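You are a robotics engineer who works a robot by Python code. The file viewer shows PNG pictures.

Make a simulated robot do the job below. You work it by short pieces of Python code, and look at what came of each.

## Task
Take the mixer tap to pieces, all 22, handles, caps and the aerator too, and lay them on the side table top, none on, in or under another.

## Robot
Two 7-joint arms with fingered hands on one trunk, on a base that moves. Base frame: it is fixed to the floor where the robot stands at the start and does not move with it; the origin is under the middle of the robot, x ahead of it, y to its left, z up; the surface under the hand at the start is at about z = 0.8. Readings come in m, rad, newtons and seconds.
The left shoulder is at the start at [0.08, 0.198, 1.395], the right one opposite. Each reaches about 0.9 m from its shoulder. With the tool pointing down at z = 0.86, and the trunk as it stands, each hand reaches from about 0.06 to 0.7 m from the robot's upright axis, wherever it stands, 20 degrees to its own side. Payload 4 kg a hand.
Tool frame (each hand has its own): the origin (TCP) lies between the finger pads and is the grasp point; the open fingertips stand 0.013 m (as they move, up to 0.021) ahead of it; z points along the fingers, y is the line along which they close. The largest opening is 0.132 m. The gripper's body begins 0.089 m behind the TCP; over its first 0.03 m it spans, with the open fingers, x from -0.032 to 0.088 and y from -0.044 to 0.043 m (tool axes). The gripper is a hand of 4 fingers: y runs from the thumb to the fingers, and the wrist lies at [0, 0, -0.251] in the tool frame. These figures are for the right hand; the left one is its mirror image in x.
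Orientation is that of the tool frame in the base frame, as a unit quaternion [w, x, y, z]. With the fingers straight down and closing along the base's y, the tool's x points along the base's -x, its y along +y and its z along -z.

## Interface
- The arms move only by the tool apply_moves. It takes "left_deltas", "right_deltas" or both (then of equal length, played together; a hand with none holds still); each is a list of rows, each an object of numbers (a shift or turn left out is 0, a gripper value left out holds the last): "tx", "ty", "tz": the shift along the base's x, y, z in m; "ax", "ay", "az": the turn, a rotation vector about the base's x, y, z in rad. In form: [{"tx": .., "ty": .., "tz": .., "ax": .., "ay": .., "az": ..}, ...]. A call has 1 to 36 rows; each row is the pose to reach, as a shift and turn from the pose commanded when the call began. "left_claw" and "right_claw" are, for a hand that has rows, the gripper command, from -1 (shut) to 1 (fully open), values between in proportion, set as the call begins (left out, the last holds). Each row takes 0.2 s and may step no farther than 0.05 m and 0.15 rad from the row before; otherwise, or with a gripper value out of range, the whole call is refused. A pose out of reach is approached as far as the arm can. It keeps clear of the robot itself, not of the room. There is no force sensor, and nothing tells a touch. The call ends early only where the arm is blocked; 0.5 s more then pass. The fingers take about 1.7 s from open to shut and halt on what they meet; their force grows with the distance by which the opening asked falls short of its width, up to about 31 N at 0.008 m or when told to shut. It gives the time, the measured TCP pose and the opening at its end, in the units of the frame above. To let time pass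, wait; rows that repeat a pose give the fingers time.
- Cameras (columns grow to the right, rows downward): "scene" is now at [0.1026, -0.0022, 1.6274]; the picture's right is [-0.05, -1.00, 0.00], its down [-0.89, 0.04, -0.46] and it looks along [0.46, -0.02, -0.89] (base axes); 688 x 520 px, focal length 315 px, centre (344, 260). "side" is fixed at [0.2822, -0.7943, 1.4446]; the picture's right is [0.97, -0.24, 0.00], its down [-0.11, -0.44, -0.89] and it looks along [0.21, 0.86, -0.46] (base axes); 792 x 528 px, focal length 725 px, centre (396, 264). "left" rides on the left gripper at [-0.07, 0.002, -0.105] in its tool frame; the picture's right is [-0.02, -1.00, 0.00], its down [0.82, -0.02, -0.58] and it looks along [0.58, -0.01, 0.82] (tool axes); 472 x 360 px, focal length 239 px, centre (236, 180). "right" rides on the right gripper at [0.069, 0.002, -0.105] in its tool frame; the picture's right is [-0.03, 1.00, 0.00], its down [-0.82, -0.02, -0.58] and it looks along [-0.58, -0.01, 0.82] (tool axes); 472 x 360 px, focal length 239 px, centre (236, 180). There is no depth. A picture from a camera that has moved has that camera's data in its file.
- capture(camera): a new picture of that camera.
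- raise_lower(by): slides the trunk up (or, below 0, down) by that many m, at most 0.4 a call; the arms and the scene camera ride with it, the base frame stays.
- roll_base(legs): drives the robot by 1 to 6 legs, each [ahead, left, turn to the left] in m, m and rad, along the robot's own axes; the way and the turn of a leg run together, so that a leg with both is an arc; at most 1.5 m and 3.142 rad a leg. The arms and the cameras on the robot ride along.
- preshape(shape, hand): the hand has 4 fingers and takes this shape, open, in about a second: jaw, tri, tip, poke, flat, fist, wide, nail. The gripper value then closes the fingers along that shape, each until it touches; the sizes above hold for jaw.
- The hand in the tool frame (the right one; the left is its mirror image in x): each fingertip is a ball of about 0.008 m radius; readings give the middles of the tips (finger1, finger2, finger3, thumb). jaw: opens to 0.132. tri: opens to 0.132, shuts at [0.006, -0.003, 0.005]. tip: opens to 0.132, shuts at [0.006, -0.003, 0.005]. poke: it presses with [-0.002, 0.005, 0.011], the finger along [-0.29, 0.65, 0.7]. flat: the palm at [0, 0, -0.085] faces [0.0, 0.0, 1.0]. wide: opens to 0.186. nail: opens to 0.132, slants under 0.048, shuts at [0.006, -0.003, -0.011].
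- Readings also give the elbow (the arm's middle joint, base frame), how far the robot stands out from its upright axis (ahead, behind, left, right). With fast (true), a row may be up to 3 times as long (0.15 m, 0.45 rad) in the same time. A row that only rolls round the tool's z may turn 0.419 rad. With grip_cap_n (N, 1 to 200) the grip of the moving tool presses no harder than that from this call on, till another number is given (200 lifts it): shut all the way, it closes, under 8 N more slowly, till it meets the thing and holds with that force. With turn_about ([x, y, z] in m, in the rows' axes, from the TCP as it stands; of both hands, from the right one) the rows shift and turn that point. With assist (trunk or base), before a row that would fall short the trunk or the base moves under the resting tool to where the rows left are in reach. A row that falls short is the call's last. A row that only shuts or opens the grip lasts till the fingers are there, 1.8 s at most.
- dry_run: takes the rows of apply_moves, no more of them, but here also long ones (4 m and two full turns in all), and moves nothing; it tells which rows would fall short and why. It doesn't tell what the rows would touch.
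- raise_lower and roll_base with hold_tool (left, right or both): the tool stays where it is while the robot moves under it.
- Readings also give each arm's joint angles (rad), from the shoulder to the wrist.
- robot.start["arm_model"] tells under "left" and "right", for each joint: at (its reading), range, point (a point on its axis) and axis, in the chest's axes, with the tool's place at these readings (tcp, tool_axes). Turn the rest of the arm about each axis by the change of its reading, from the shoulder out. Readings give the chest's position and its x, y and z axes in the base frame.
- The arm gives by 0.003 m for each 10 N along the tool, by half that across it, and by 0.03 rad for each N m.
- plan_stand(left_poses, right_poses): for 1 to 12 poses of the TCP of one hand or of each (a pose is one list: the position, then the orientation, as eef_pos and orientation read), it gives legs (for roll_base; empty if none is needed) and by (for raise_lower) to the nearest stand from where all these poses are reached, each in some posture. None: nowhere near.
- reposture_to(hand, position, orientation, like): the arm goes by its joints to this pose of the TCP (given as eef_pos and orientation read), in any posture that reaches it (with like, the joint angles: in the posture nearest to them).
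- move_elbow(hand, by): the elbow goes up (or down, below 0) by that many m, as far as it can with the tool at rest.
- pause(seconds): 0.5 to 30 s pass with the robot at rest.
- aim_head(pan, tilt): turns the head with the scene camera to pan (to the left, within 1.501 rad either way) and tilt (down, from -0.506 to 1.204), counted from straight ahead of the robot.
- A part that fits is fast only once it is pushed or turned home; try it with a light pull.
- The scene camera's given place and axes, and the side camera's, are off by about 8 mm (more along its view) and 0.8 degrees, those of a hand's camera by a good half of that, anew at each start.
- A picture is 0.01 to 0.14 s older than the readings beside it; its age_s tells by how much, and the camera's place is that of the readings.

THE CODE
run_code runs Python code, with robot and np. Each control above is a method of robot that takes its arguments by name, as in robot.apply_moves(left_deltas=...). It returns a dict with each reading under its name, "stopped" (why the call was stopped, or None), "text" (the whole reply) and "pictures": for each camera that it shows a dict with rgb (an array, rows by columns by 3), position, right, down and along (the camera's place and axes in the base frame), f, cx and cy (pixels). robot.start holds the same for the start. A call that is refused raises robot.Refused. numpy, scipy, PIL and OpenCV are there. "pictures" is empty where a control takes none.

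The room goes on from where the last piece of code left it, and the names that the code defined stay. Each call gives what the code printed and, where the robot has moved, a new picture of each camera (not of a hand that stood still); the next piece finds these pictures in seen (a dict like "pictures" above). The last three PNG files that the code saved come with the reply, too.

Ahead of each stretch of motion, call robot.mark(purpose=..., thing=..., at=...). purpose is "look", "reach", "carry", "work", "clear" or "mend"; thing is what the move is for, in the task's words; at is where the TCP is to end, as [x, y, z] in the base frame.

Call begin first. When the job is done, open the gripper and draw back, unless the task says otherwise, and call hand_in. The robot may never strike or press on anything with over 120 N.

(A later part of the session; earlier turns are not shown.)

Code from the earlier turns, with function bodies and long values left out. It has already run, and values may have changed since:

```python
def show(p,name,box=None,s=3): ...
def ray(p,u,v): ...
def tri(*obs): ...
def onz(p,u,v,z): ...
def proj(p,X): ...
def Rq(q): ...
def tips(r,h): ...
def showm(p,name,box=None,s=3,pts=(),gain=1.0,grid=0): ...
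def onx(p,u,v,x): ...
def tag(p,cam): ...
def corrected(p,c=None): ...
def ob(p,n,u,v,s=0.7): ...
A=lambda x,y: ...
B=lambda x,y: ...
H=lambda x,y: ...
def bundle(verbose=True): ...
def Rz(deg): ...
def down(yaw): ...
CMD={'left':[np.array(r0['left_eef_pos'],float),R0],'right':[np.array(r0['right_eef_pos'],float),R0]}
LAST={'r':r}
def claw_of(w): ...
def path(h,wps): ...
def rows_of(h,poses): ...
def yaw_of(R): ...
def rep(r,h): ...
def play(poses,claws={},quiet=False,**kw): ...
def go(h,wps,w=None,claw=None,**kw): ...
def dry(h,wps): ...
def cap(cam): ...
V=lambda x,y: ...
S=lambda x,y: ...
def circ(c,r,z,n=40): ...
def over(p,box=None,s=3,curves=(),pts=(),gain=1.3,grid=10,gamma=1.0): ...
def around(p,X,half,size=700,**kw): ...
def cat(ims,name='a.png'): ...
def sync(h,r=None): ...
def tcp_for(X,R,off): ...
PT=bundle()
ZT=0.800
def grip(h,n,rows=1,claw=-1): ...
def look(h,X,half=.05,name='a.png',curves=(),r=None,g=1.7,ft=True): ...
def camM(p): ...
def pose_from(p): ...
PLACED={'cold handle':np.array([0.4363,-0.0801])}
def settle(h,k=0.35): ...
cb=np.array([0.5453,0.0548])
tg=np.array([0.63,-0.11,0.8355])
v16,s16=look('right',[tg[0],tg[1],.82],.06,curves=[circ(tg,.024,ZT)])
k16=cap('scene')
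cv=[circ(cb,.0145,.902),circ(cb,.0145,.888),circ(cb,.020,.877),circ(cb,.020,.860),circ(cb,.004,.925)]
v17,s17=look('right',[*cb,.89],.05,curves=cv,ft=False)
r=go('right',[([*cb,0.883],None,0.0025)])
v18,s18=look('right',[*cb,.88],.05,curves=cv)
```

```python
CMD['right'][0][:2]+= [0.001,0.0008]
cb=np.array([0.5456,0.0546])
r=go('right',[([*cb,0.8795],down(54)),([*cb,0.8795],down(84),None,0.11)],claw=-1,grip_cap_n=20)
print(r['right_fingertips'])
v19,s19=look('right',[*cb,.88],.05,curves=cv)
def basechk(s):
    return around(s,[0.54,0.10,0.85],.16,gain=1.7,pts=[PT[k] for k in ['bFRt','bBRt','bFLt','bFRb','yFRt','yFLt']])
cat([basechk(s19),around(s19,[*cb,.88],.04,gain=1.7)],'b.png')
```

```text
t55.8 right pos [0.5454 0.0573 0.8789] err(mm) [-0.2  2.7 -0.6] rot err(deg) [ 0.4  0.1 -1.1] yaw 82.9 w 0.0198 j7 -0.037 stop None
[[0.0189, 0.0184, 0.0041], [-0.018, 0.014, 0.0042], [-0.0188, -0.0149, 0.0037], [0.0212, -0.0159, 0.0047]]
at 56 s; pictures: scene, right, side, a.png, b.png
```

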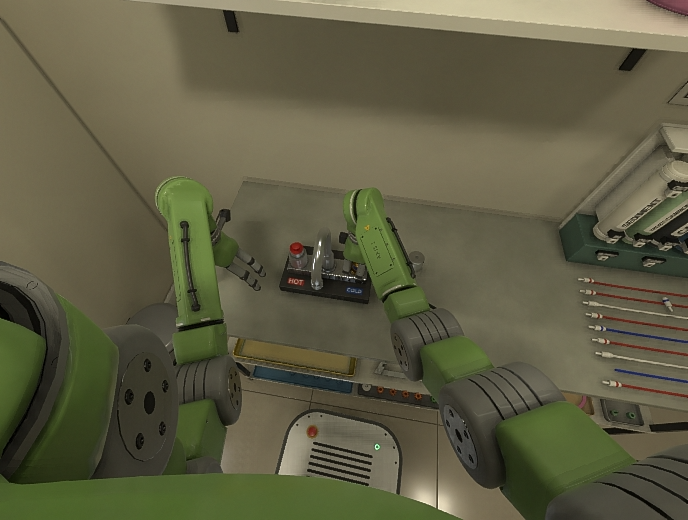

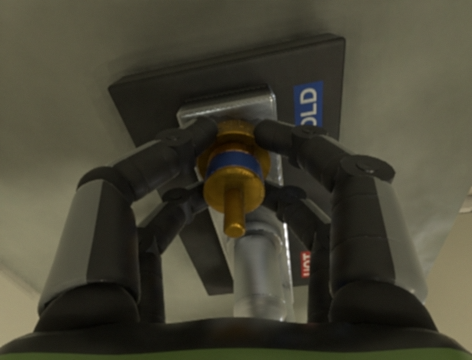

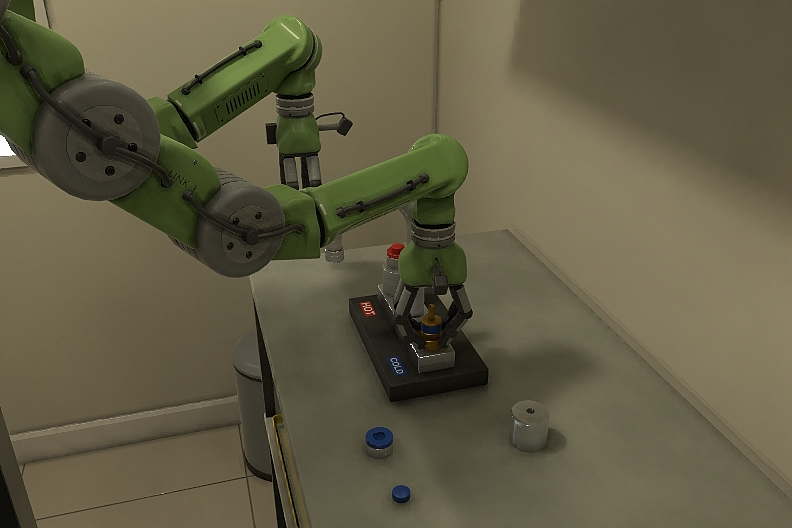

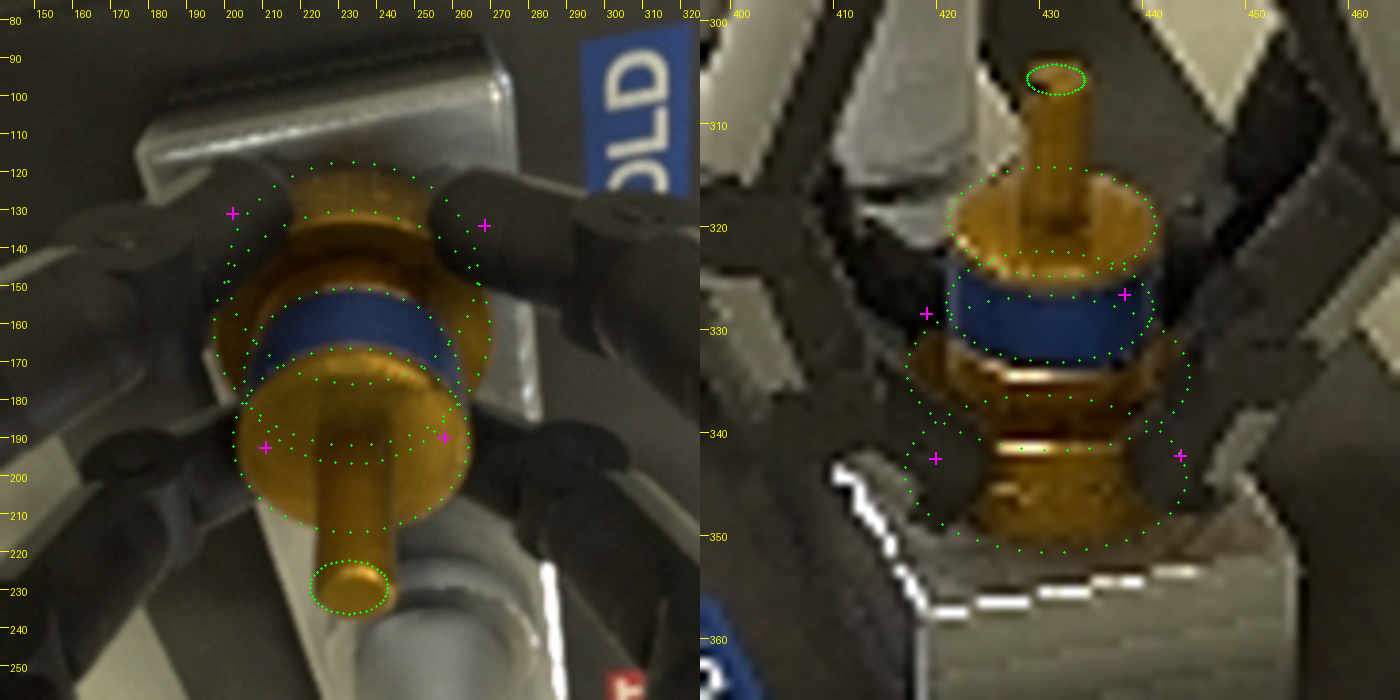

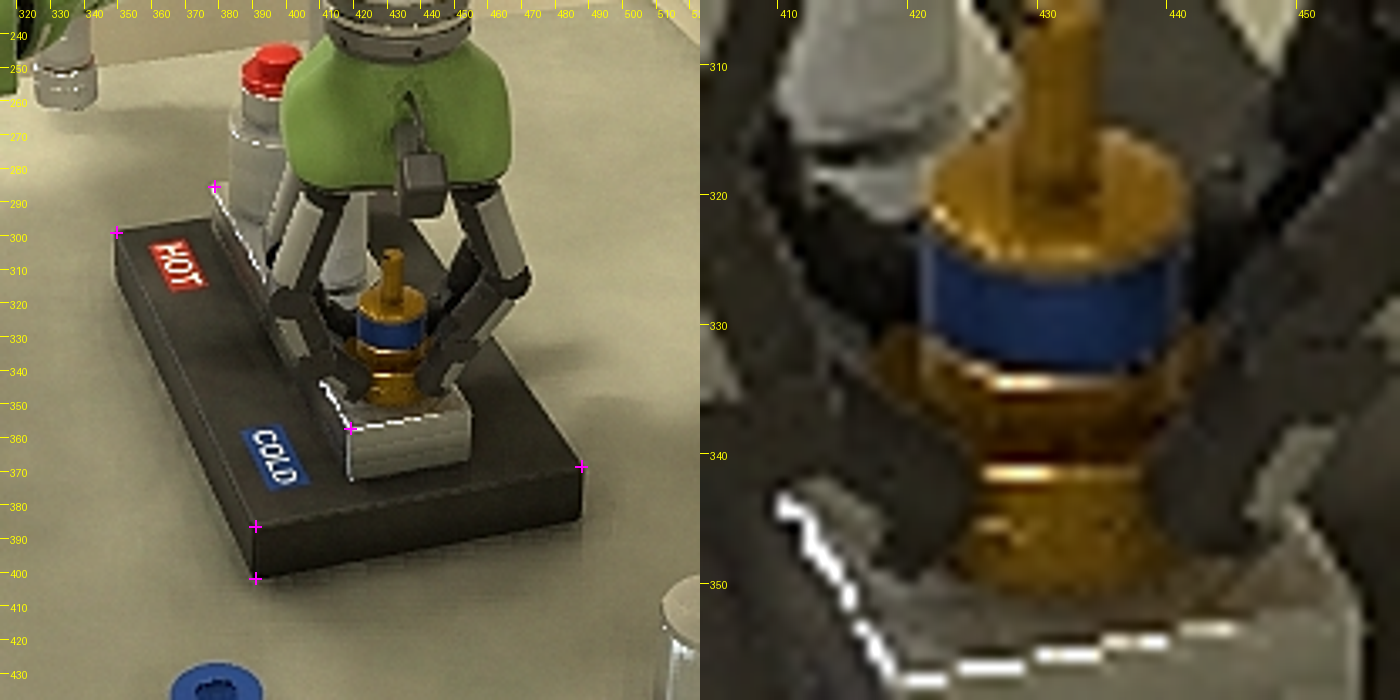

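```python
r=go('right',[([*cb,0.8795],down(110),None,0.12)])
print(r['right_fingertips'])
v20=cap('right');print(yaw_of(pose_from(v20)[1]))
r=go('right',[([*cb,0.880],down(138),None,0.13)])
print(r['right_fingertips'])
v21,s21=look('right',[*cb,.88],.05,curves=cv);print(yaw_of(pose_from(v21)[1]))
cat([over(v,(205,110,265,150),7.5,gain=2.5) for v in (v18,v19,v20)],'b.png')
```

```text
t57.0 right pos [0.5442 0.0565 0.8781] err(mm) [-1.4  1.9 -1.4] rot err(deg) [ 0.5 -0.1 -0.4] yaw 109.6 w 0.02 j7 -0.504 stop None
[[0.0181, 0.0171, 0.003], [-0.018, 0.014, 0.0042], [-0.0188, -0.0149, 0.0037], [0.0199, -0.0164, 0.0036]]
109.79882615233402
t58.3 right pos [0.5433 0.0571 0.8787] err(mm) [-2.3  2.5 -1.3] rot err(deg) [ 0.6  0.2 -0.2] yaw 137.8 w 0.0208 j7 -0.995 stop None
[[0.0181, 0.0171, 0.003], [-0.018, 0.014, 0.0042], [-0.0188, -0.0149, 0.0037], [0.0195, -0.0171, 0.004]]
137.8174378978917
at 58 s; pictures: scene, right, side, a.png, b.png
```

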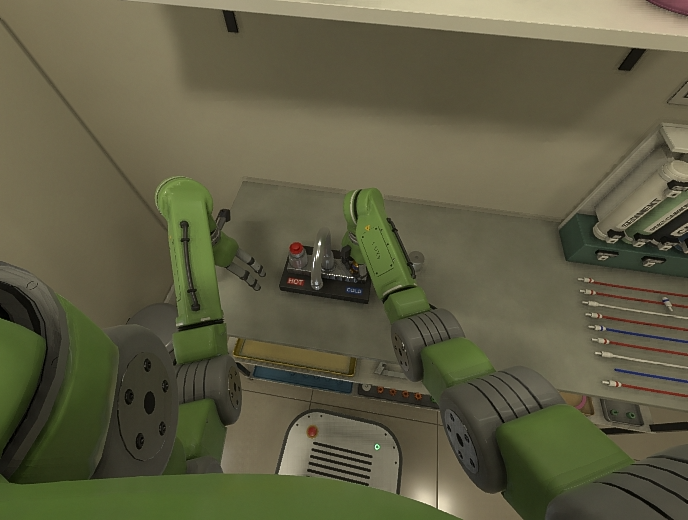

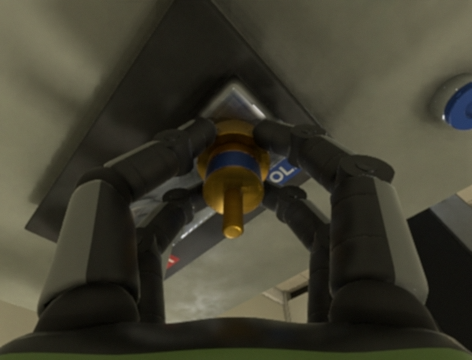

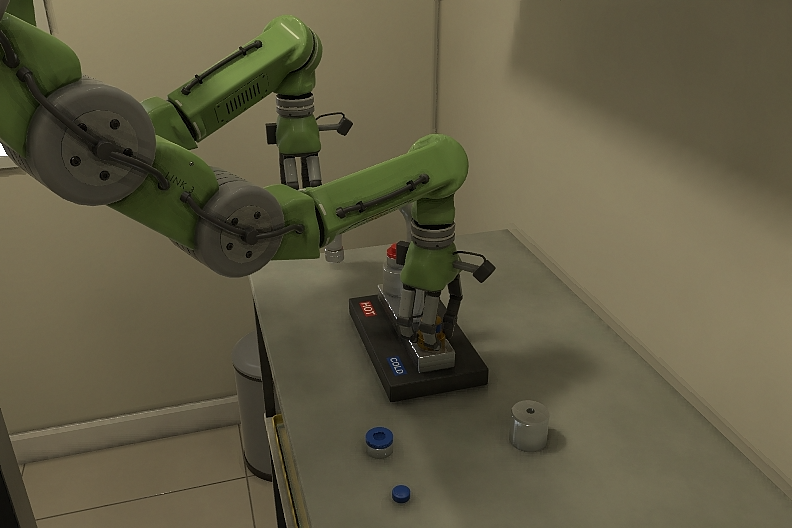

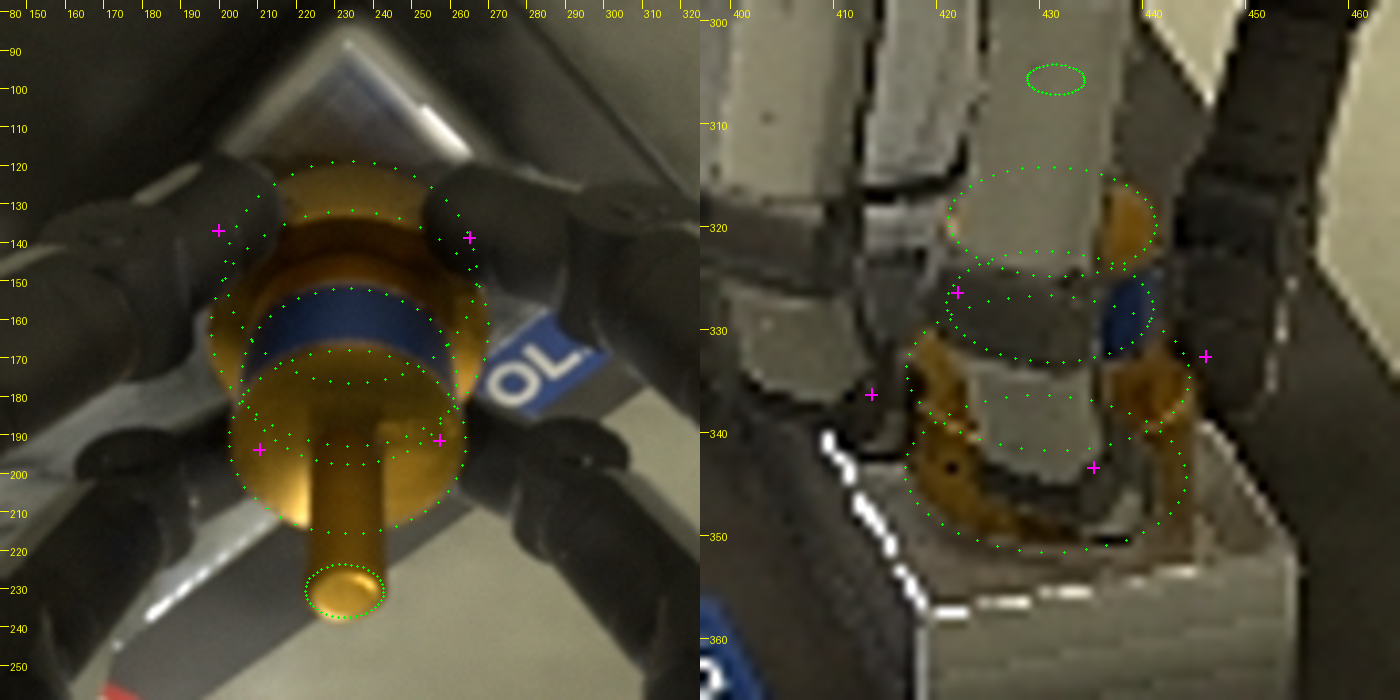

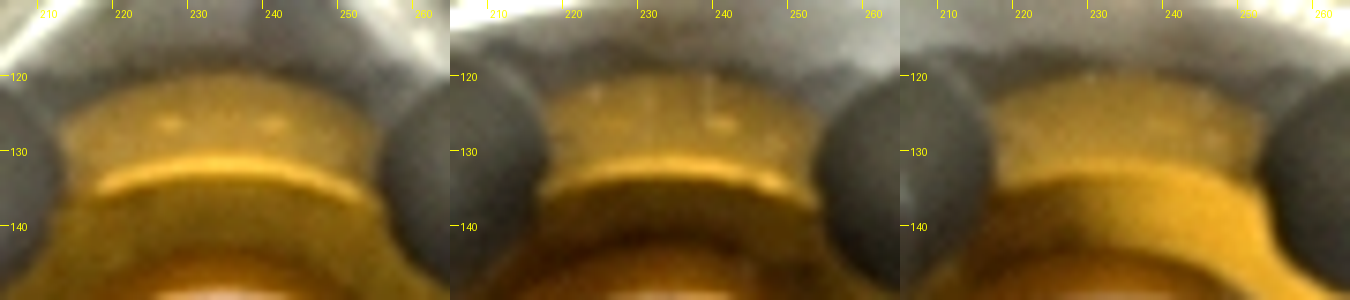

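```python
r=go('right',[([*cb,0.8835],None,0.004)])
v22=cap('right');print(pose_from(v22)[0].round(4))
cat([over(v,(195,100,275,180),7,gain=2.5) for v in (v21,v22)],'b.png')
```

```text
t59.0 right pos [0.5432 0.057  0.879 ] err(mm) [-2.4  2.4 -4.5] rot err(deg) [ 0.4  0.2 -0.2] yaw 137.8 w 0.021 j7 -1.0 stop None
[0.5446 0.0557 0.8792]
at 59 s; pictures: scene, side, b.png
```

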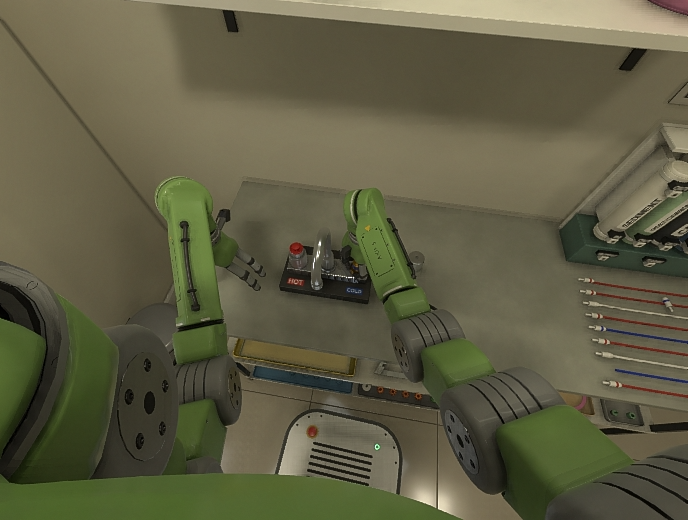

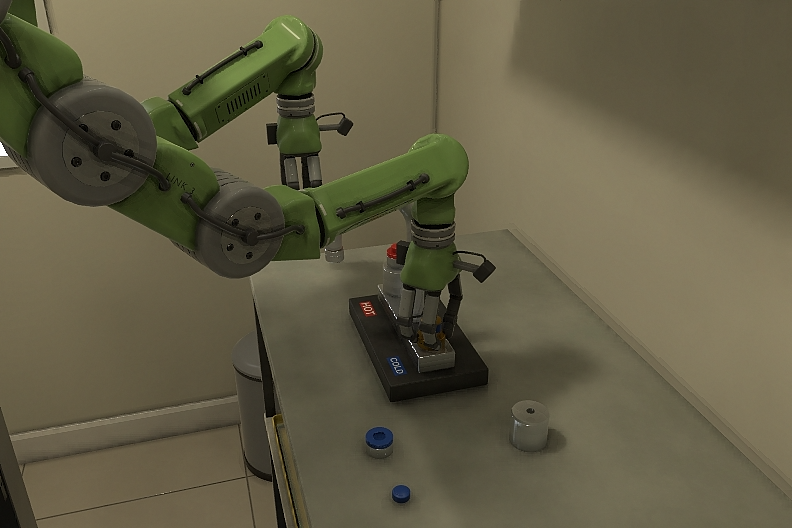

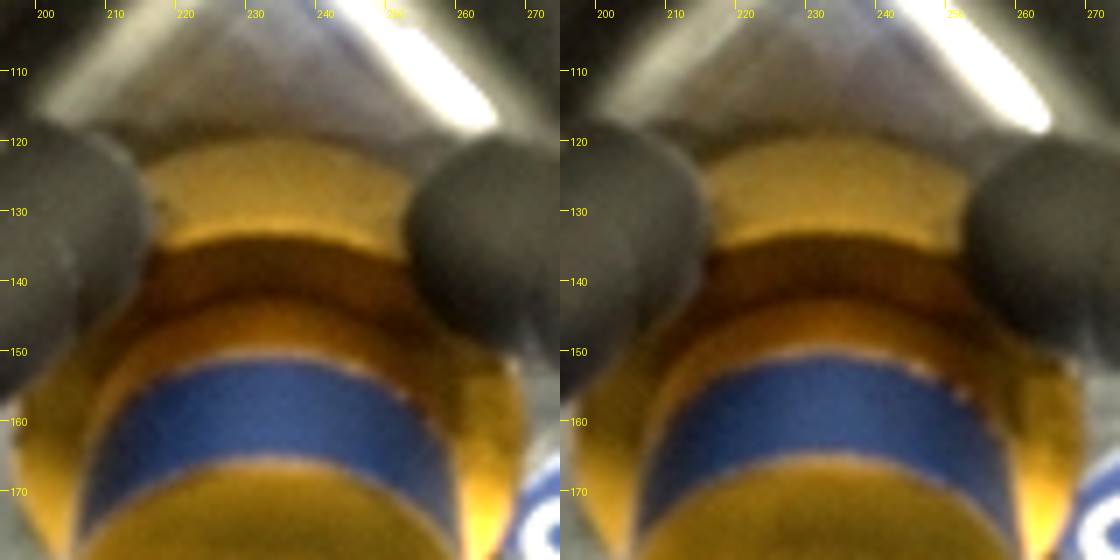

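```python
cb=np.array([0.5453,0.0550])
def stroke(h,c,z,y0,y1,n=12,wopen=0.042,pull=0.004):
    go(h,[([*c,z],None)],w=wopen,quiet=True)
    go(h,[([*c,z],down(y0),None,0.3)],quiet=True)
    r=play({h:[tuple(CMD[h])]},{h:-1},grip_cap_n=n,quiet=True)
    z0=r[h+'_eef_pos'][2]
    r=go(h,[([*c,z+0.001],down(y0+(y1-y0)*0.5),None,0.145),([*c,z+pull],down(y1),None,0.145)])
    print('rise',round((r[h+'_eef_pos'][2]-z0)*1000,1),r[h+'_fingertips'])
    return r[h+'_eef_pos'][2]-z0
go('right',[([*cb,0.8785],None)],quiet=True)
d=stroke('right',cb,0.8785,46,140)
v23,s23=look('right',[*cb,.88],.05,curves=cv)
```

```text
t67.6 right pos [0.546  0.0538 0.8808] err(mm) [ 0.7 -1.2 -1.7] rot err(deg) [-0.  -0.1 -0.1] yaw 139.9 w 0.0218 j7 -1.026 stop None
rise 2.5 [[0.0182, 0.0162, 0.0051], [-0.0185, 0.0158, 0.0051], [-0.0185, -0.0186, 0.0033], [0.0195, -0.0172, 0.0034]]
at 68 s; pictures: scene, side, a.png
```

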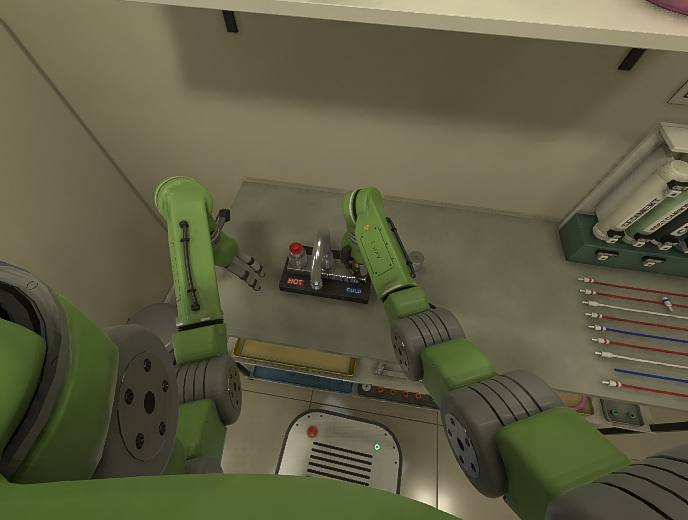

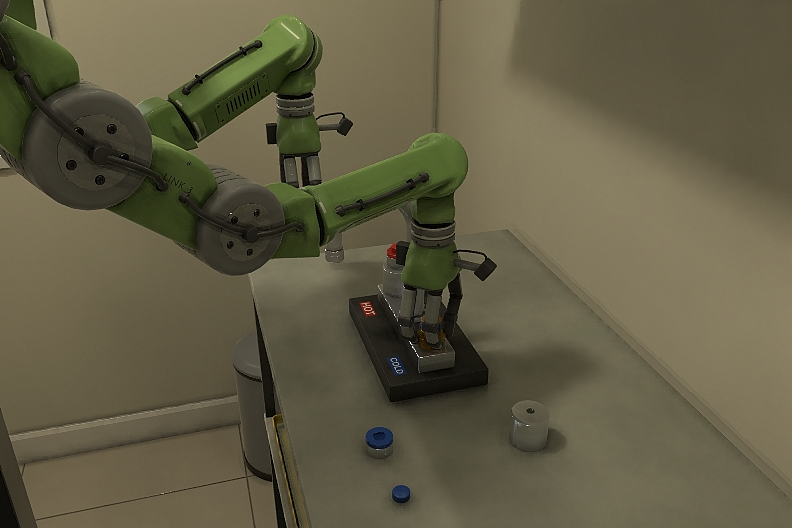

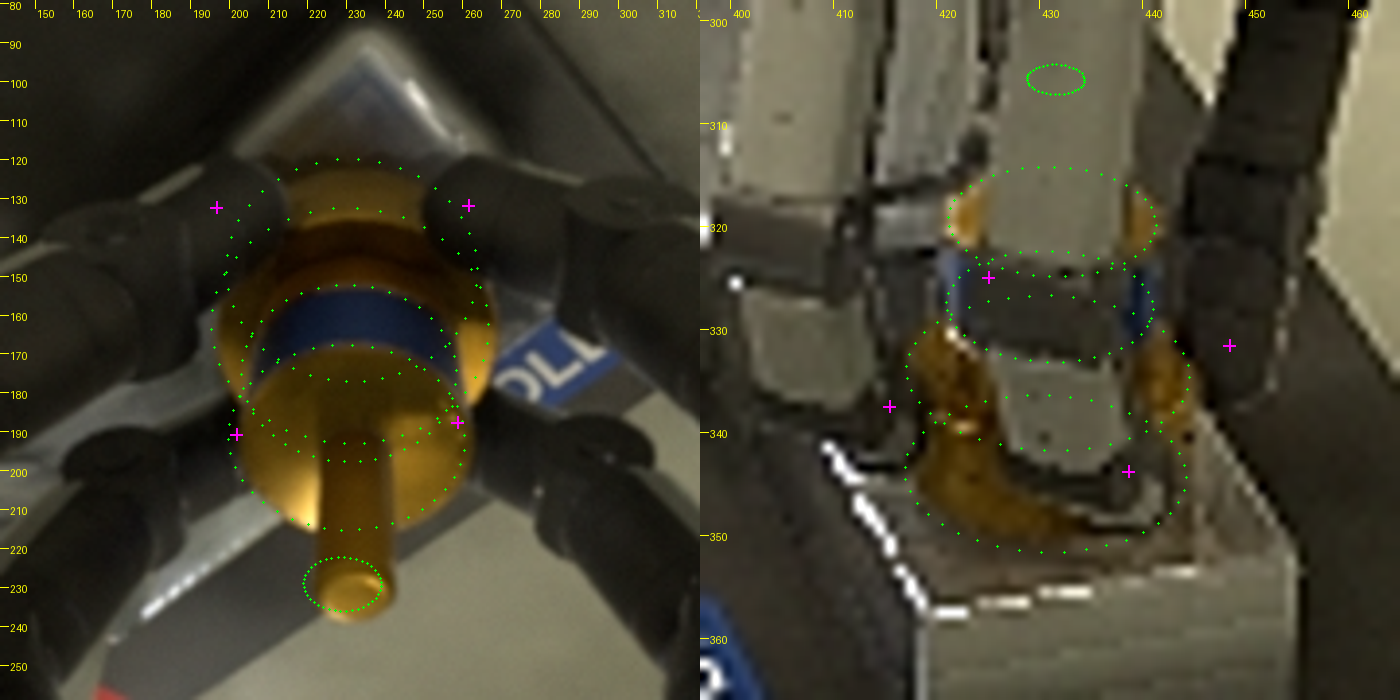

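```python
r=go('right',[([*cb,0.886],None,0.004)])
free=r['right_eef_pos'][2]>0.8842
print('free',free)
if not free:
    go('right',[([*cb,0.8805],None)],quiet=True)
    d=stroke('right',cb,0.8795,46,140,pull=0.006)
v24,s24=look('right',[*cb,.88],.05,curves=cv)
```

```text
t68.3 right pos [0.5441 0.0547 0.881 ] err(mm) [-1.2 -0.3 -5. ] rot err(deg) [ 0.3  0.2 -0.2] yaw 139.8 w 0.0222 j7 -1.037 stop None
free False
t76.0 right pos [0.5451 0.0543 0.8818] err(mm) [-0.2 -0.7 -3.7] rot err(deg) [ 0.3  0.2 -0.1] yaw 139.9 w 0.0219 j7 -1.04 stop None
rise 1.3 [[0.0186, 0.0156, 0.0039], [-0.0183, 0.0163, 0.0043], [-0.0178, -0.0173, 0.0052], [0.0188, -0.0174, 0.0042]]
at 76 s; pictures: scene, side, a.png
```

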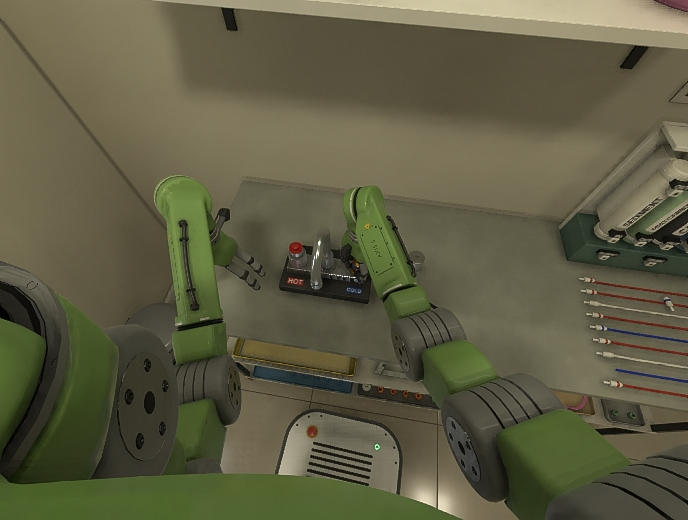

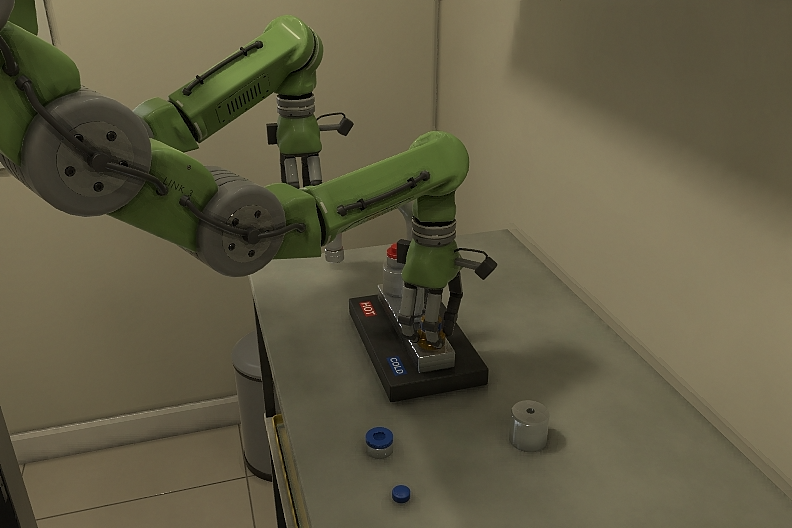

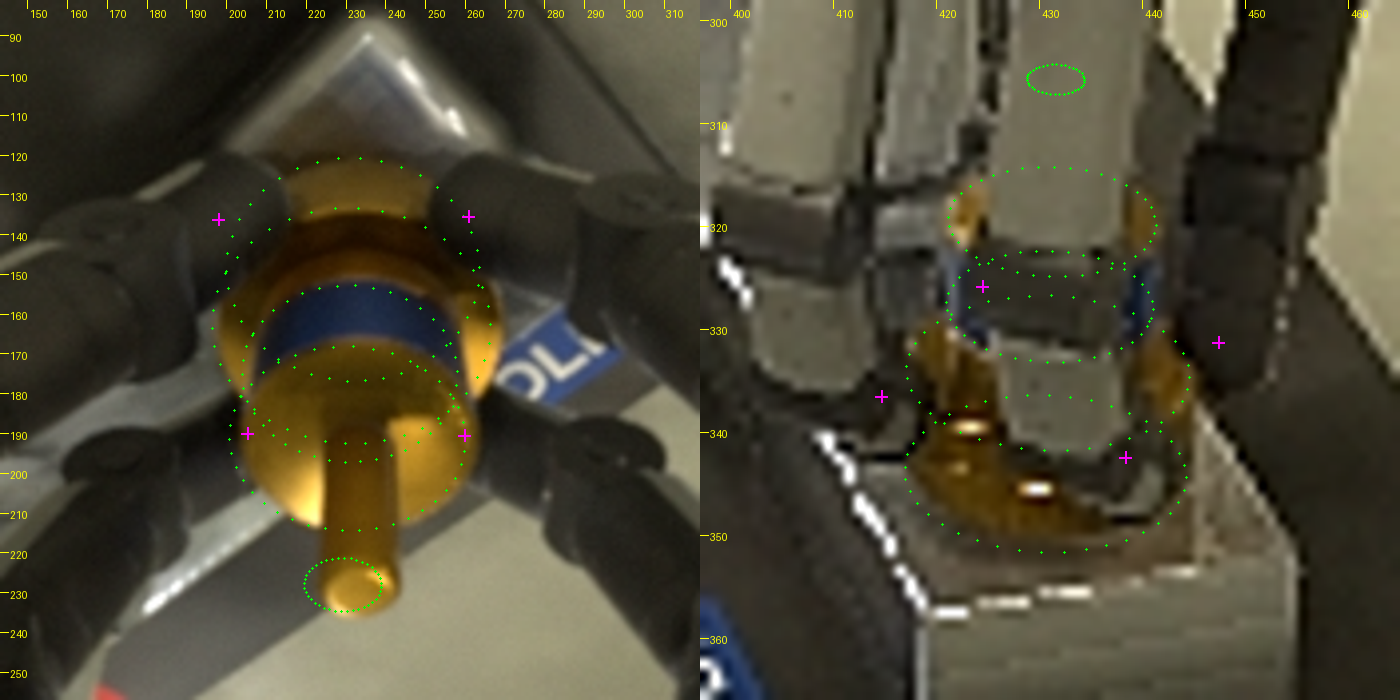

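```python
zz=0.880
for i in range(3):
    go('right',[([*cb,zz+0.001],None)],quiet=True)
    d=stroke('right',cb,zz,45,141,pull=0.0065)
    e=LAST['r']['right_eef_pos'][2]-CMD['right'][0][2]
    if e>-0.0016: break
    zz+=0.0006
print('strokes',i+1,e)
v25,s25=look('right',[*cb,.88],.05,curves=cv)
```

```text
t84.4 right pos [0.544  0.0539 0.8813] err(mm) [-1.3 -1.1 -5.2] rot err(deg) [ 0.2  0.2 -0. ] yaw 141.0 w 0.0194 j7 -1.056 stop None
rise 1.8 [[0.0187, 0.0163, 0.005], [-0.0183, 0.016, 0.0052], [-0.018, -0.018, 0.0051], [0.0187, -0.0169, 0.0055]]
t92.4 right pos [0.5437 0.0541 0.882 ] err(mm) [-1.6 -0.9 -5.1] rot err(deg) [ 0.4  0.4 -0.2] yaw 140.8 w 0.0206 j7 -1.051 stop None
rise 1.1 [[0.0182, 0.0153, 0.005], [-0.0178, 0.0159, 0.0051], [-0.0183, -0.0189, 0.0047], [0.0195, -0.0162, 0.0058]]
t100.2 right pos [0.5446 0.0541 0.8833] err(mm) [-0.7 -0.9 -4.4] rot err(deg) [-0.1  0.1 -0.2] yaw 140.8 w 0.0202 j7 -1.056 stop None
rise 3.2 [[0.0174, 0.016, 0.004], [-0.0178, 0.0157, 0.0049], [-0.0179, -0.0177, 0.0048], [0.0191, -0.0166, 0.0049]]
strokes 3 -0.0044000000000000705
at 100 s; pictures: scene, side, a.png
```

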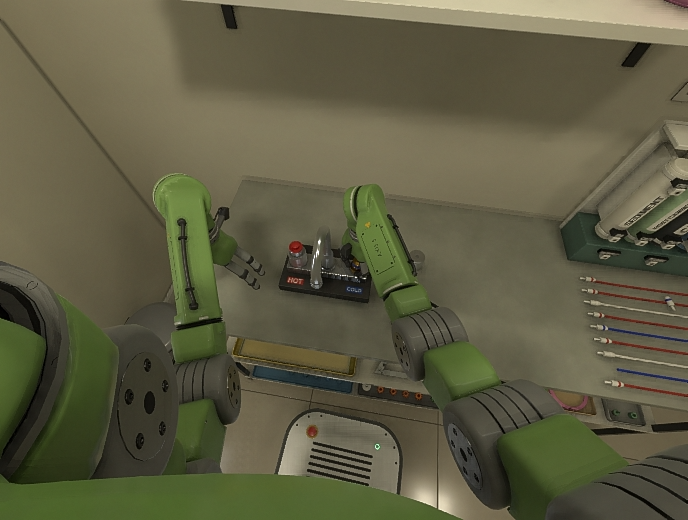

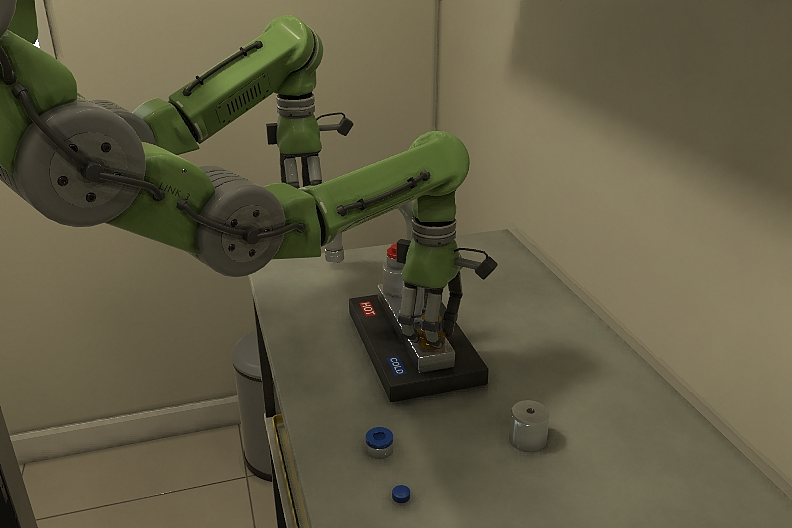

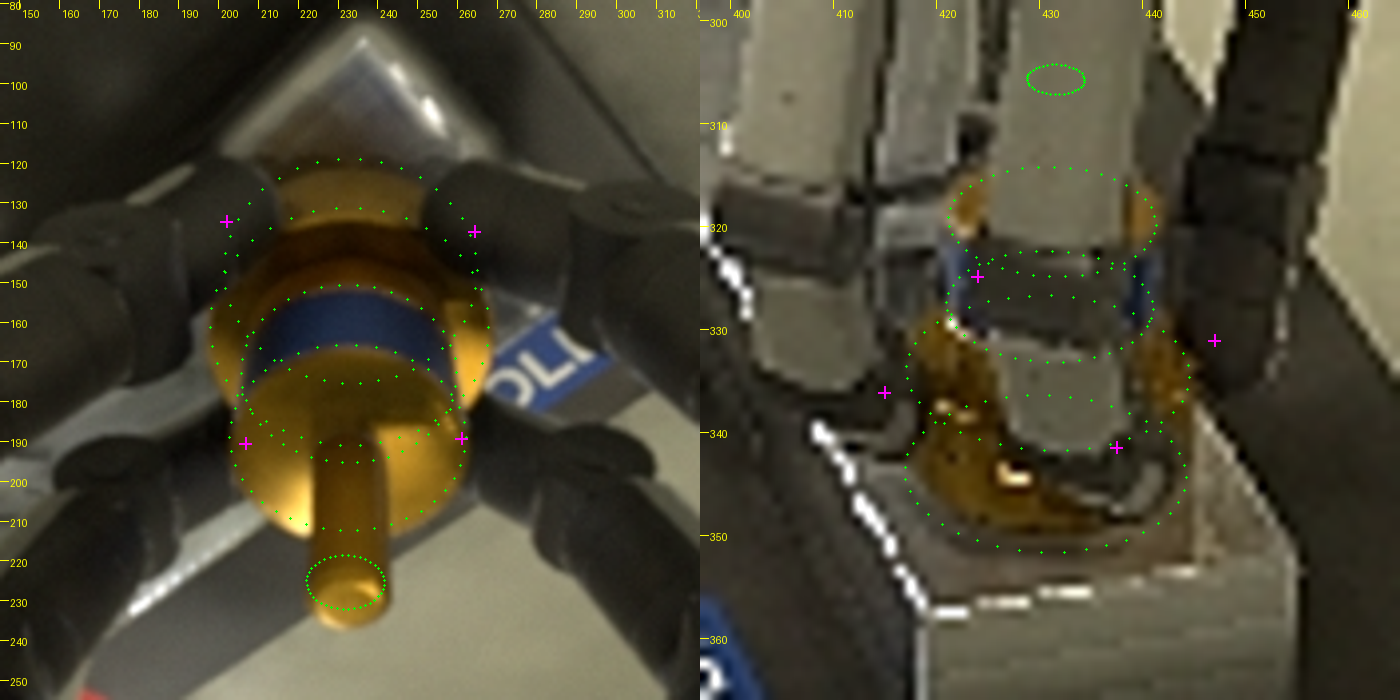

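```python
robot.mark(purpose="work",thing="cold cartridge",at=[*cb,0.888])
for i in range(3):
    go('right',[([*cb,zz+0.001],None)],quiet=True)
    d=stroke('right',cb,zz,44,142,pull=0.006)
    e=LAST['r']['right_eef_pos'][2]-CMD['right'][0][2]
    if e>-0.0016: break
    zz+=0.0005
print('strokes',i+1,e)
v26,s26=look('right',[*cb,.88],.05,curves=cv)
```

```text
t107.5 right pos [0.5456 0.0538 0.8836] err(mm) [ 0.3 -1.2 -4.2] rot err(deg) [ 0.2  0.3 -0.1] yaw 141.9 w 0.0212 j7 -1.075 stop None
rise 1.6 [[0.0174, 0.0153, 0.0043], [-0.0182, 0.0168, 0.0051], [-0.0181, -0.02, 0.0049], [0.0199, -0.0158, 0.0044]]
t114.5 right pos [0.546  0.0537 0.8833] err(mm) [ 0.7 -1.3 -5. ] rot err(deg) [ 0.3  0.  -0.2] yaw 141.8 w 0.0212 j7 -1.07 stop None
rise 1.7 [[0.0183, 0.0165, 0.0045], [-0.018, 0.0169, 0.0047], [-0.0186, -0.0197, 0.0045], [0.0202, -0.0161, 0.0044]]
t122.2 right pos [0.545 0.054 0.884] err(mm) [-0.3 -1.  -4.8] rot err(deg) [ 0.1  0.1 -0.4] yaw 141.6 w 0.0198 j7 -1.063 stop None
rise 1.1 [[0.0185, 0.0161, 0.0046], [-0.0174, 0.016, 0.0047], [-0.0186, -0.0192, 0.0054], [0.0199, -0.0173, 0.0049]]
strokes 3 -0.0048000000000000265
at 122 s; pictures: scene, side, a.png
```

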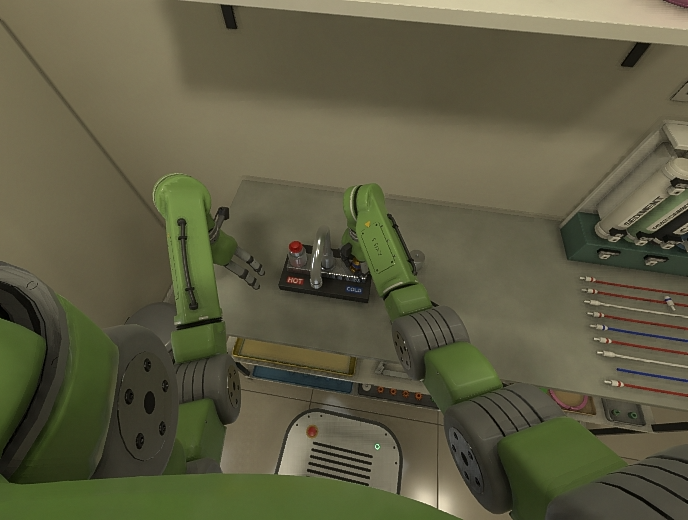

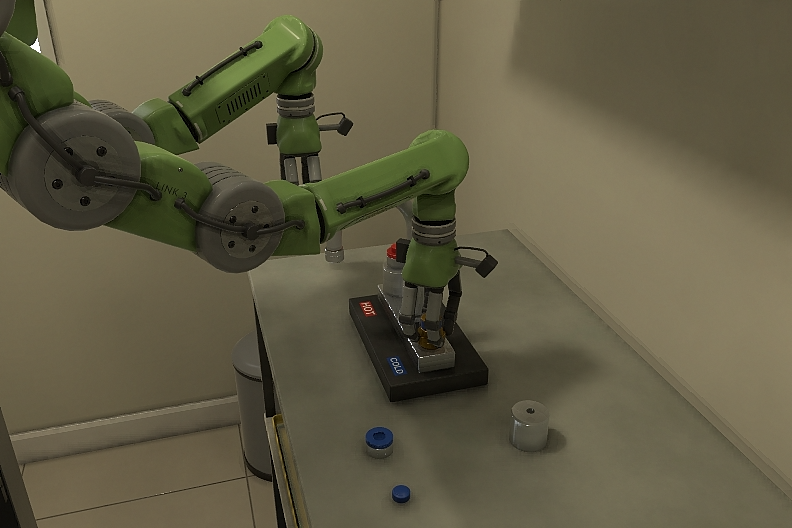

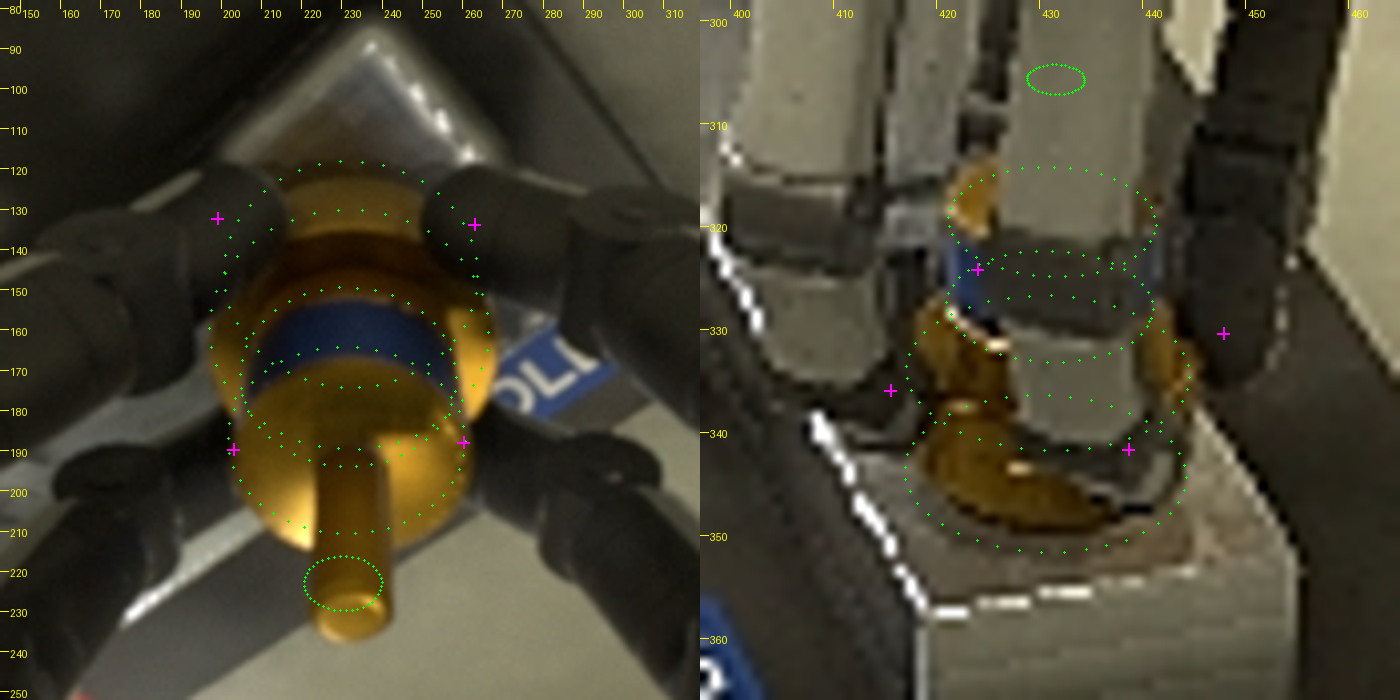

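```python
def stroke(h,c,z,y0,y1,n=12,wopen=0.036,pull=0.005):
    go(h,[([*c,z],None)],w=wopen,quiet=True)
    go(h,[([*c,z],down(y0),None,0.4)],quiet=True)
    r=play({h:[tuple(CMD[h])]},{h:-1},grip_cap_n=n,quiet=True)
    r=go(h,[([*c,z+0.001],down(y0+(y1-y0)*0.5),None,0.145),([*c,z+pull],down(y1),None,0.145)])
    return r[h+'_eef_pos'][2]-CMD[h][0][2]
for i in range(4):
    e=stroke('right',cb,zz,43,143,pull=0.006)
    if e>-0.0016: break
    zz+=0.00055
print('strokes',i+1,e)
v27,s27=look('right',[*cb,.88],.05,curves=cv)
```

```text
t130.1 right pos [0.5457 0.0546 0.8849] err(mm) [ 0.4 -0.4 -4.4] rot err(deg) [-0.   0.3 -0.1] yaw 142.9 w 0.0183 j7 -1.089 stop None
t137.1 right pos [0.5443 0.0554 0.887 ] err(mm) [-1.   0.4 -2.9] rot err(deg) [ 0.1 -0.  -0.2] yaw 142.8 w 0.0205 j7 -1.096 stop None
t144.4 right pos [0.5438 0.054  0.8906] err(mm) [-1.5 -1.   0.2] rot err(deg) [ 0.1  0.2 -0.3] yaw 142.7 w 0.0214 j7 -1.101 stop None
strokes 3 0.00019999999999986695
at 144 s; pictures: scene, right, side, a.png
```

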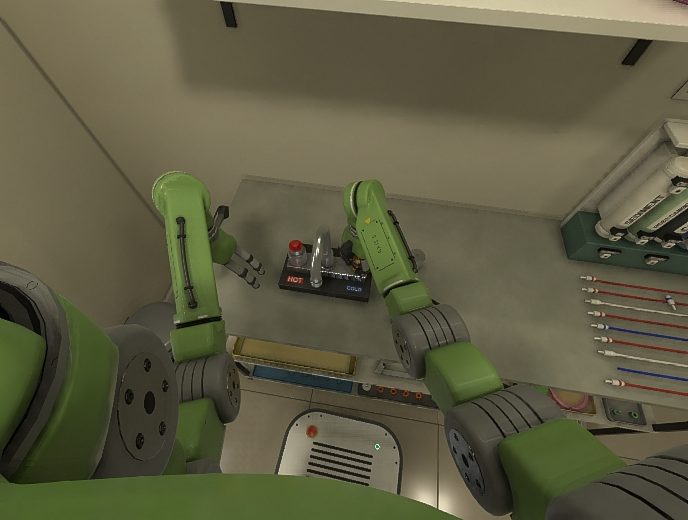

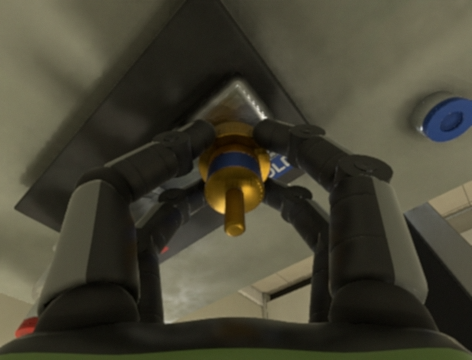

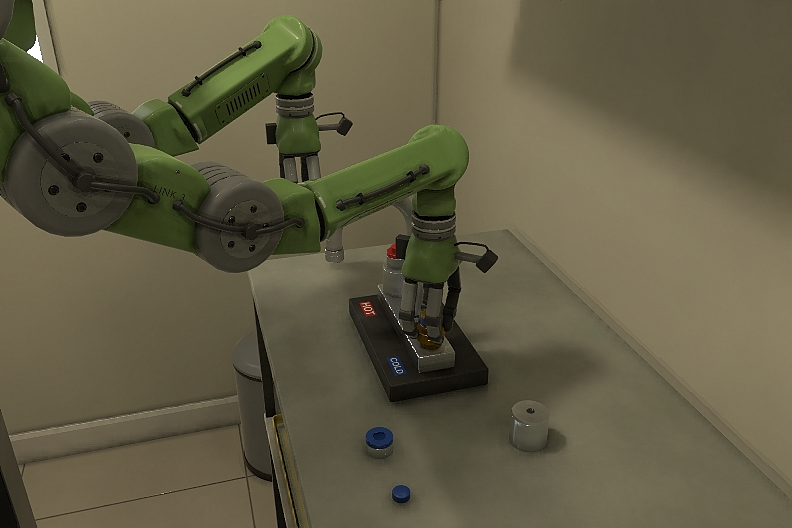

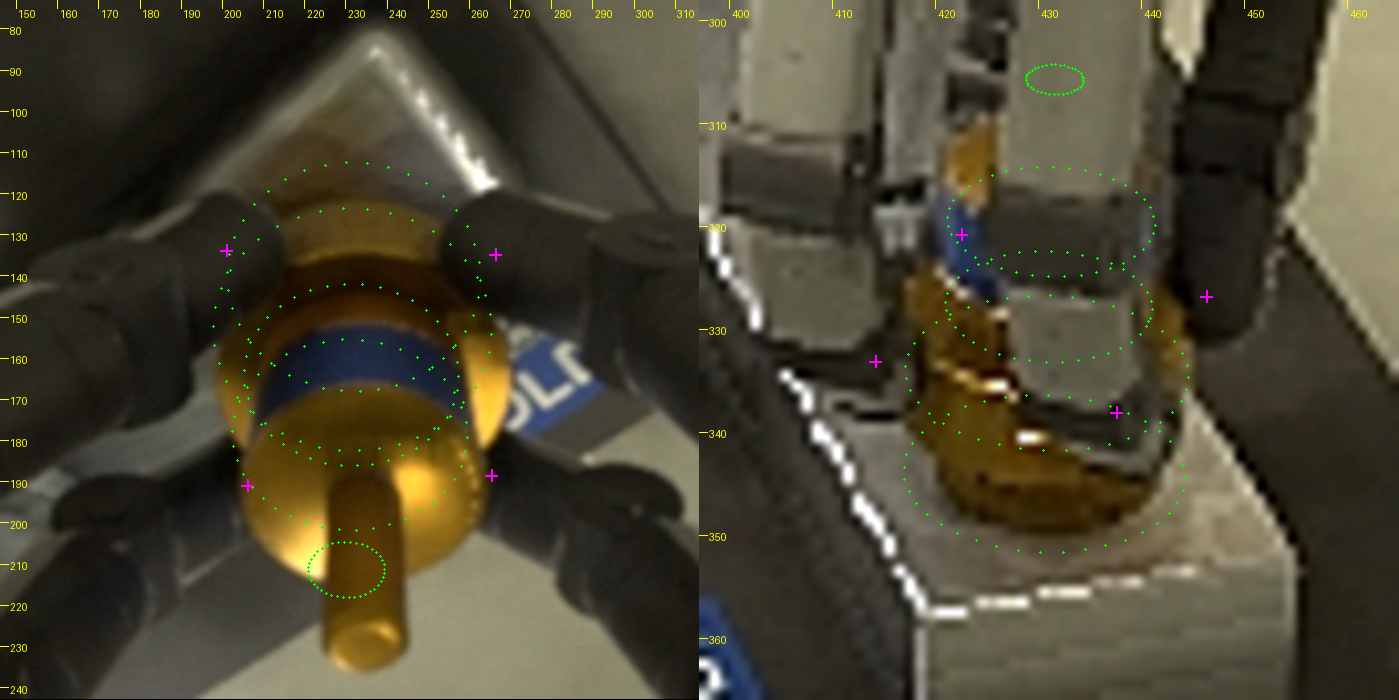

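```python
robot.mark(purpose="carry",thing="cold cartridge",at=[*cb,0.95])
r=go('right',[([*cb,0.905],down(140),0.005),([*cb,0.945],down(105),0.01)])
v28,s28=look('right',[*cb,.90],.06,ft=False)
```

```text
t146.6 right pos [0.5443 0.054  0.9458] err(mm) [-1.  -1.   0.8] rot err(deg) [ 0.1 -0.1 -0.2] yaw 104.8 w 0.0204 j7 -0.583 stop None
at 147 s; pictures: scene, right, side, a.png
```

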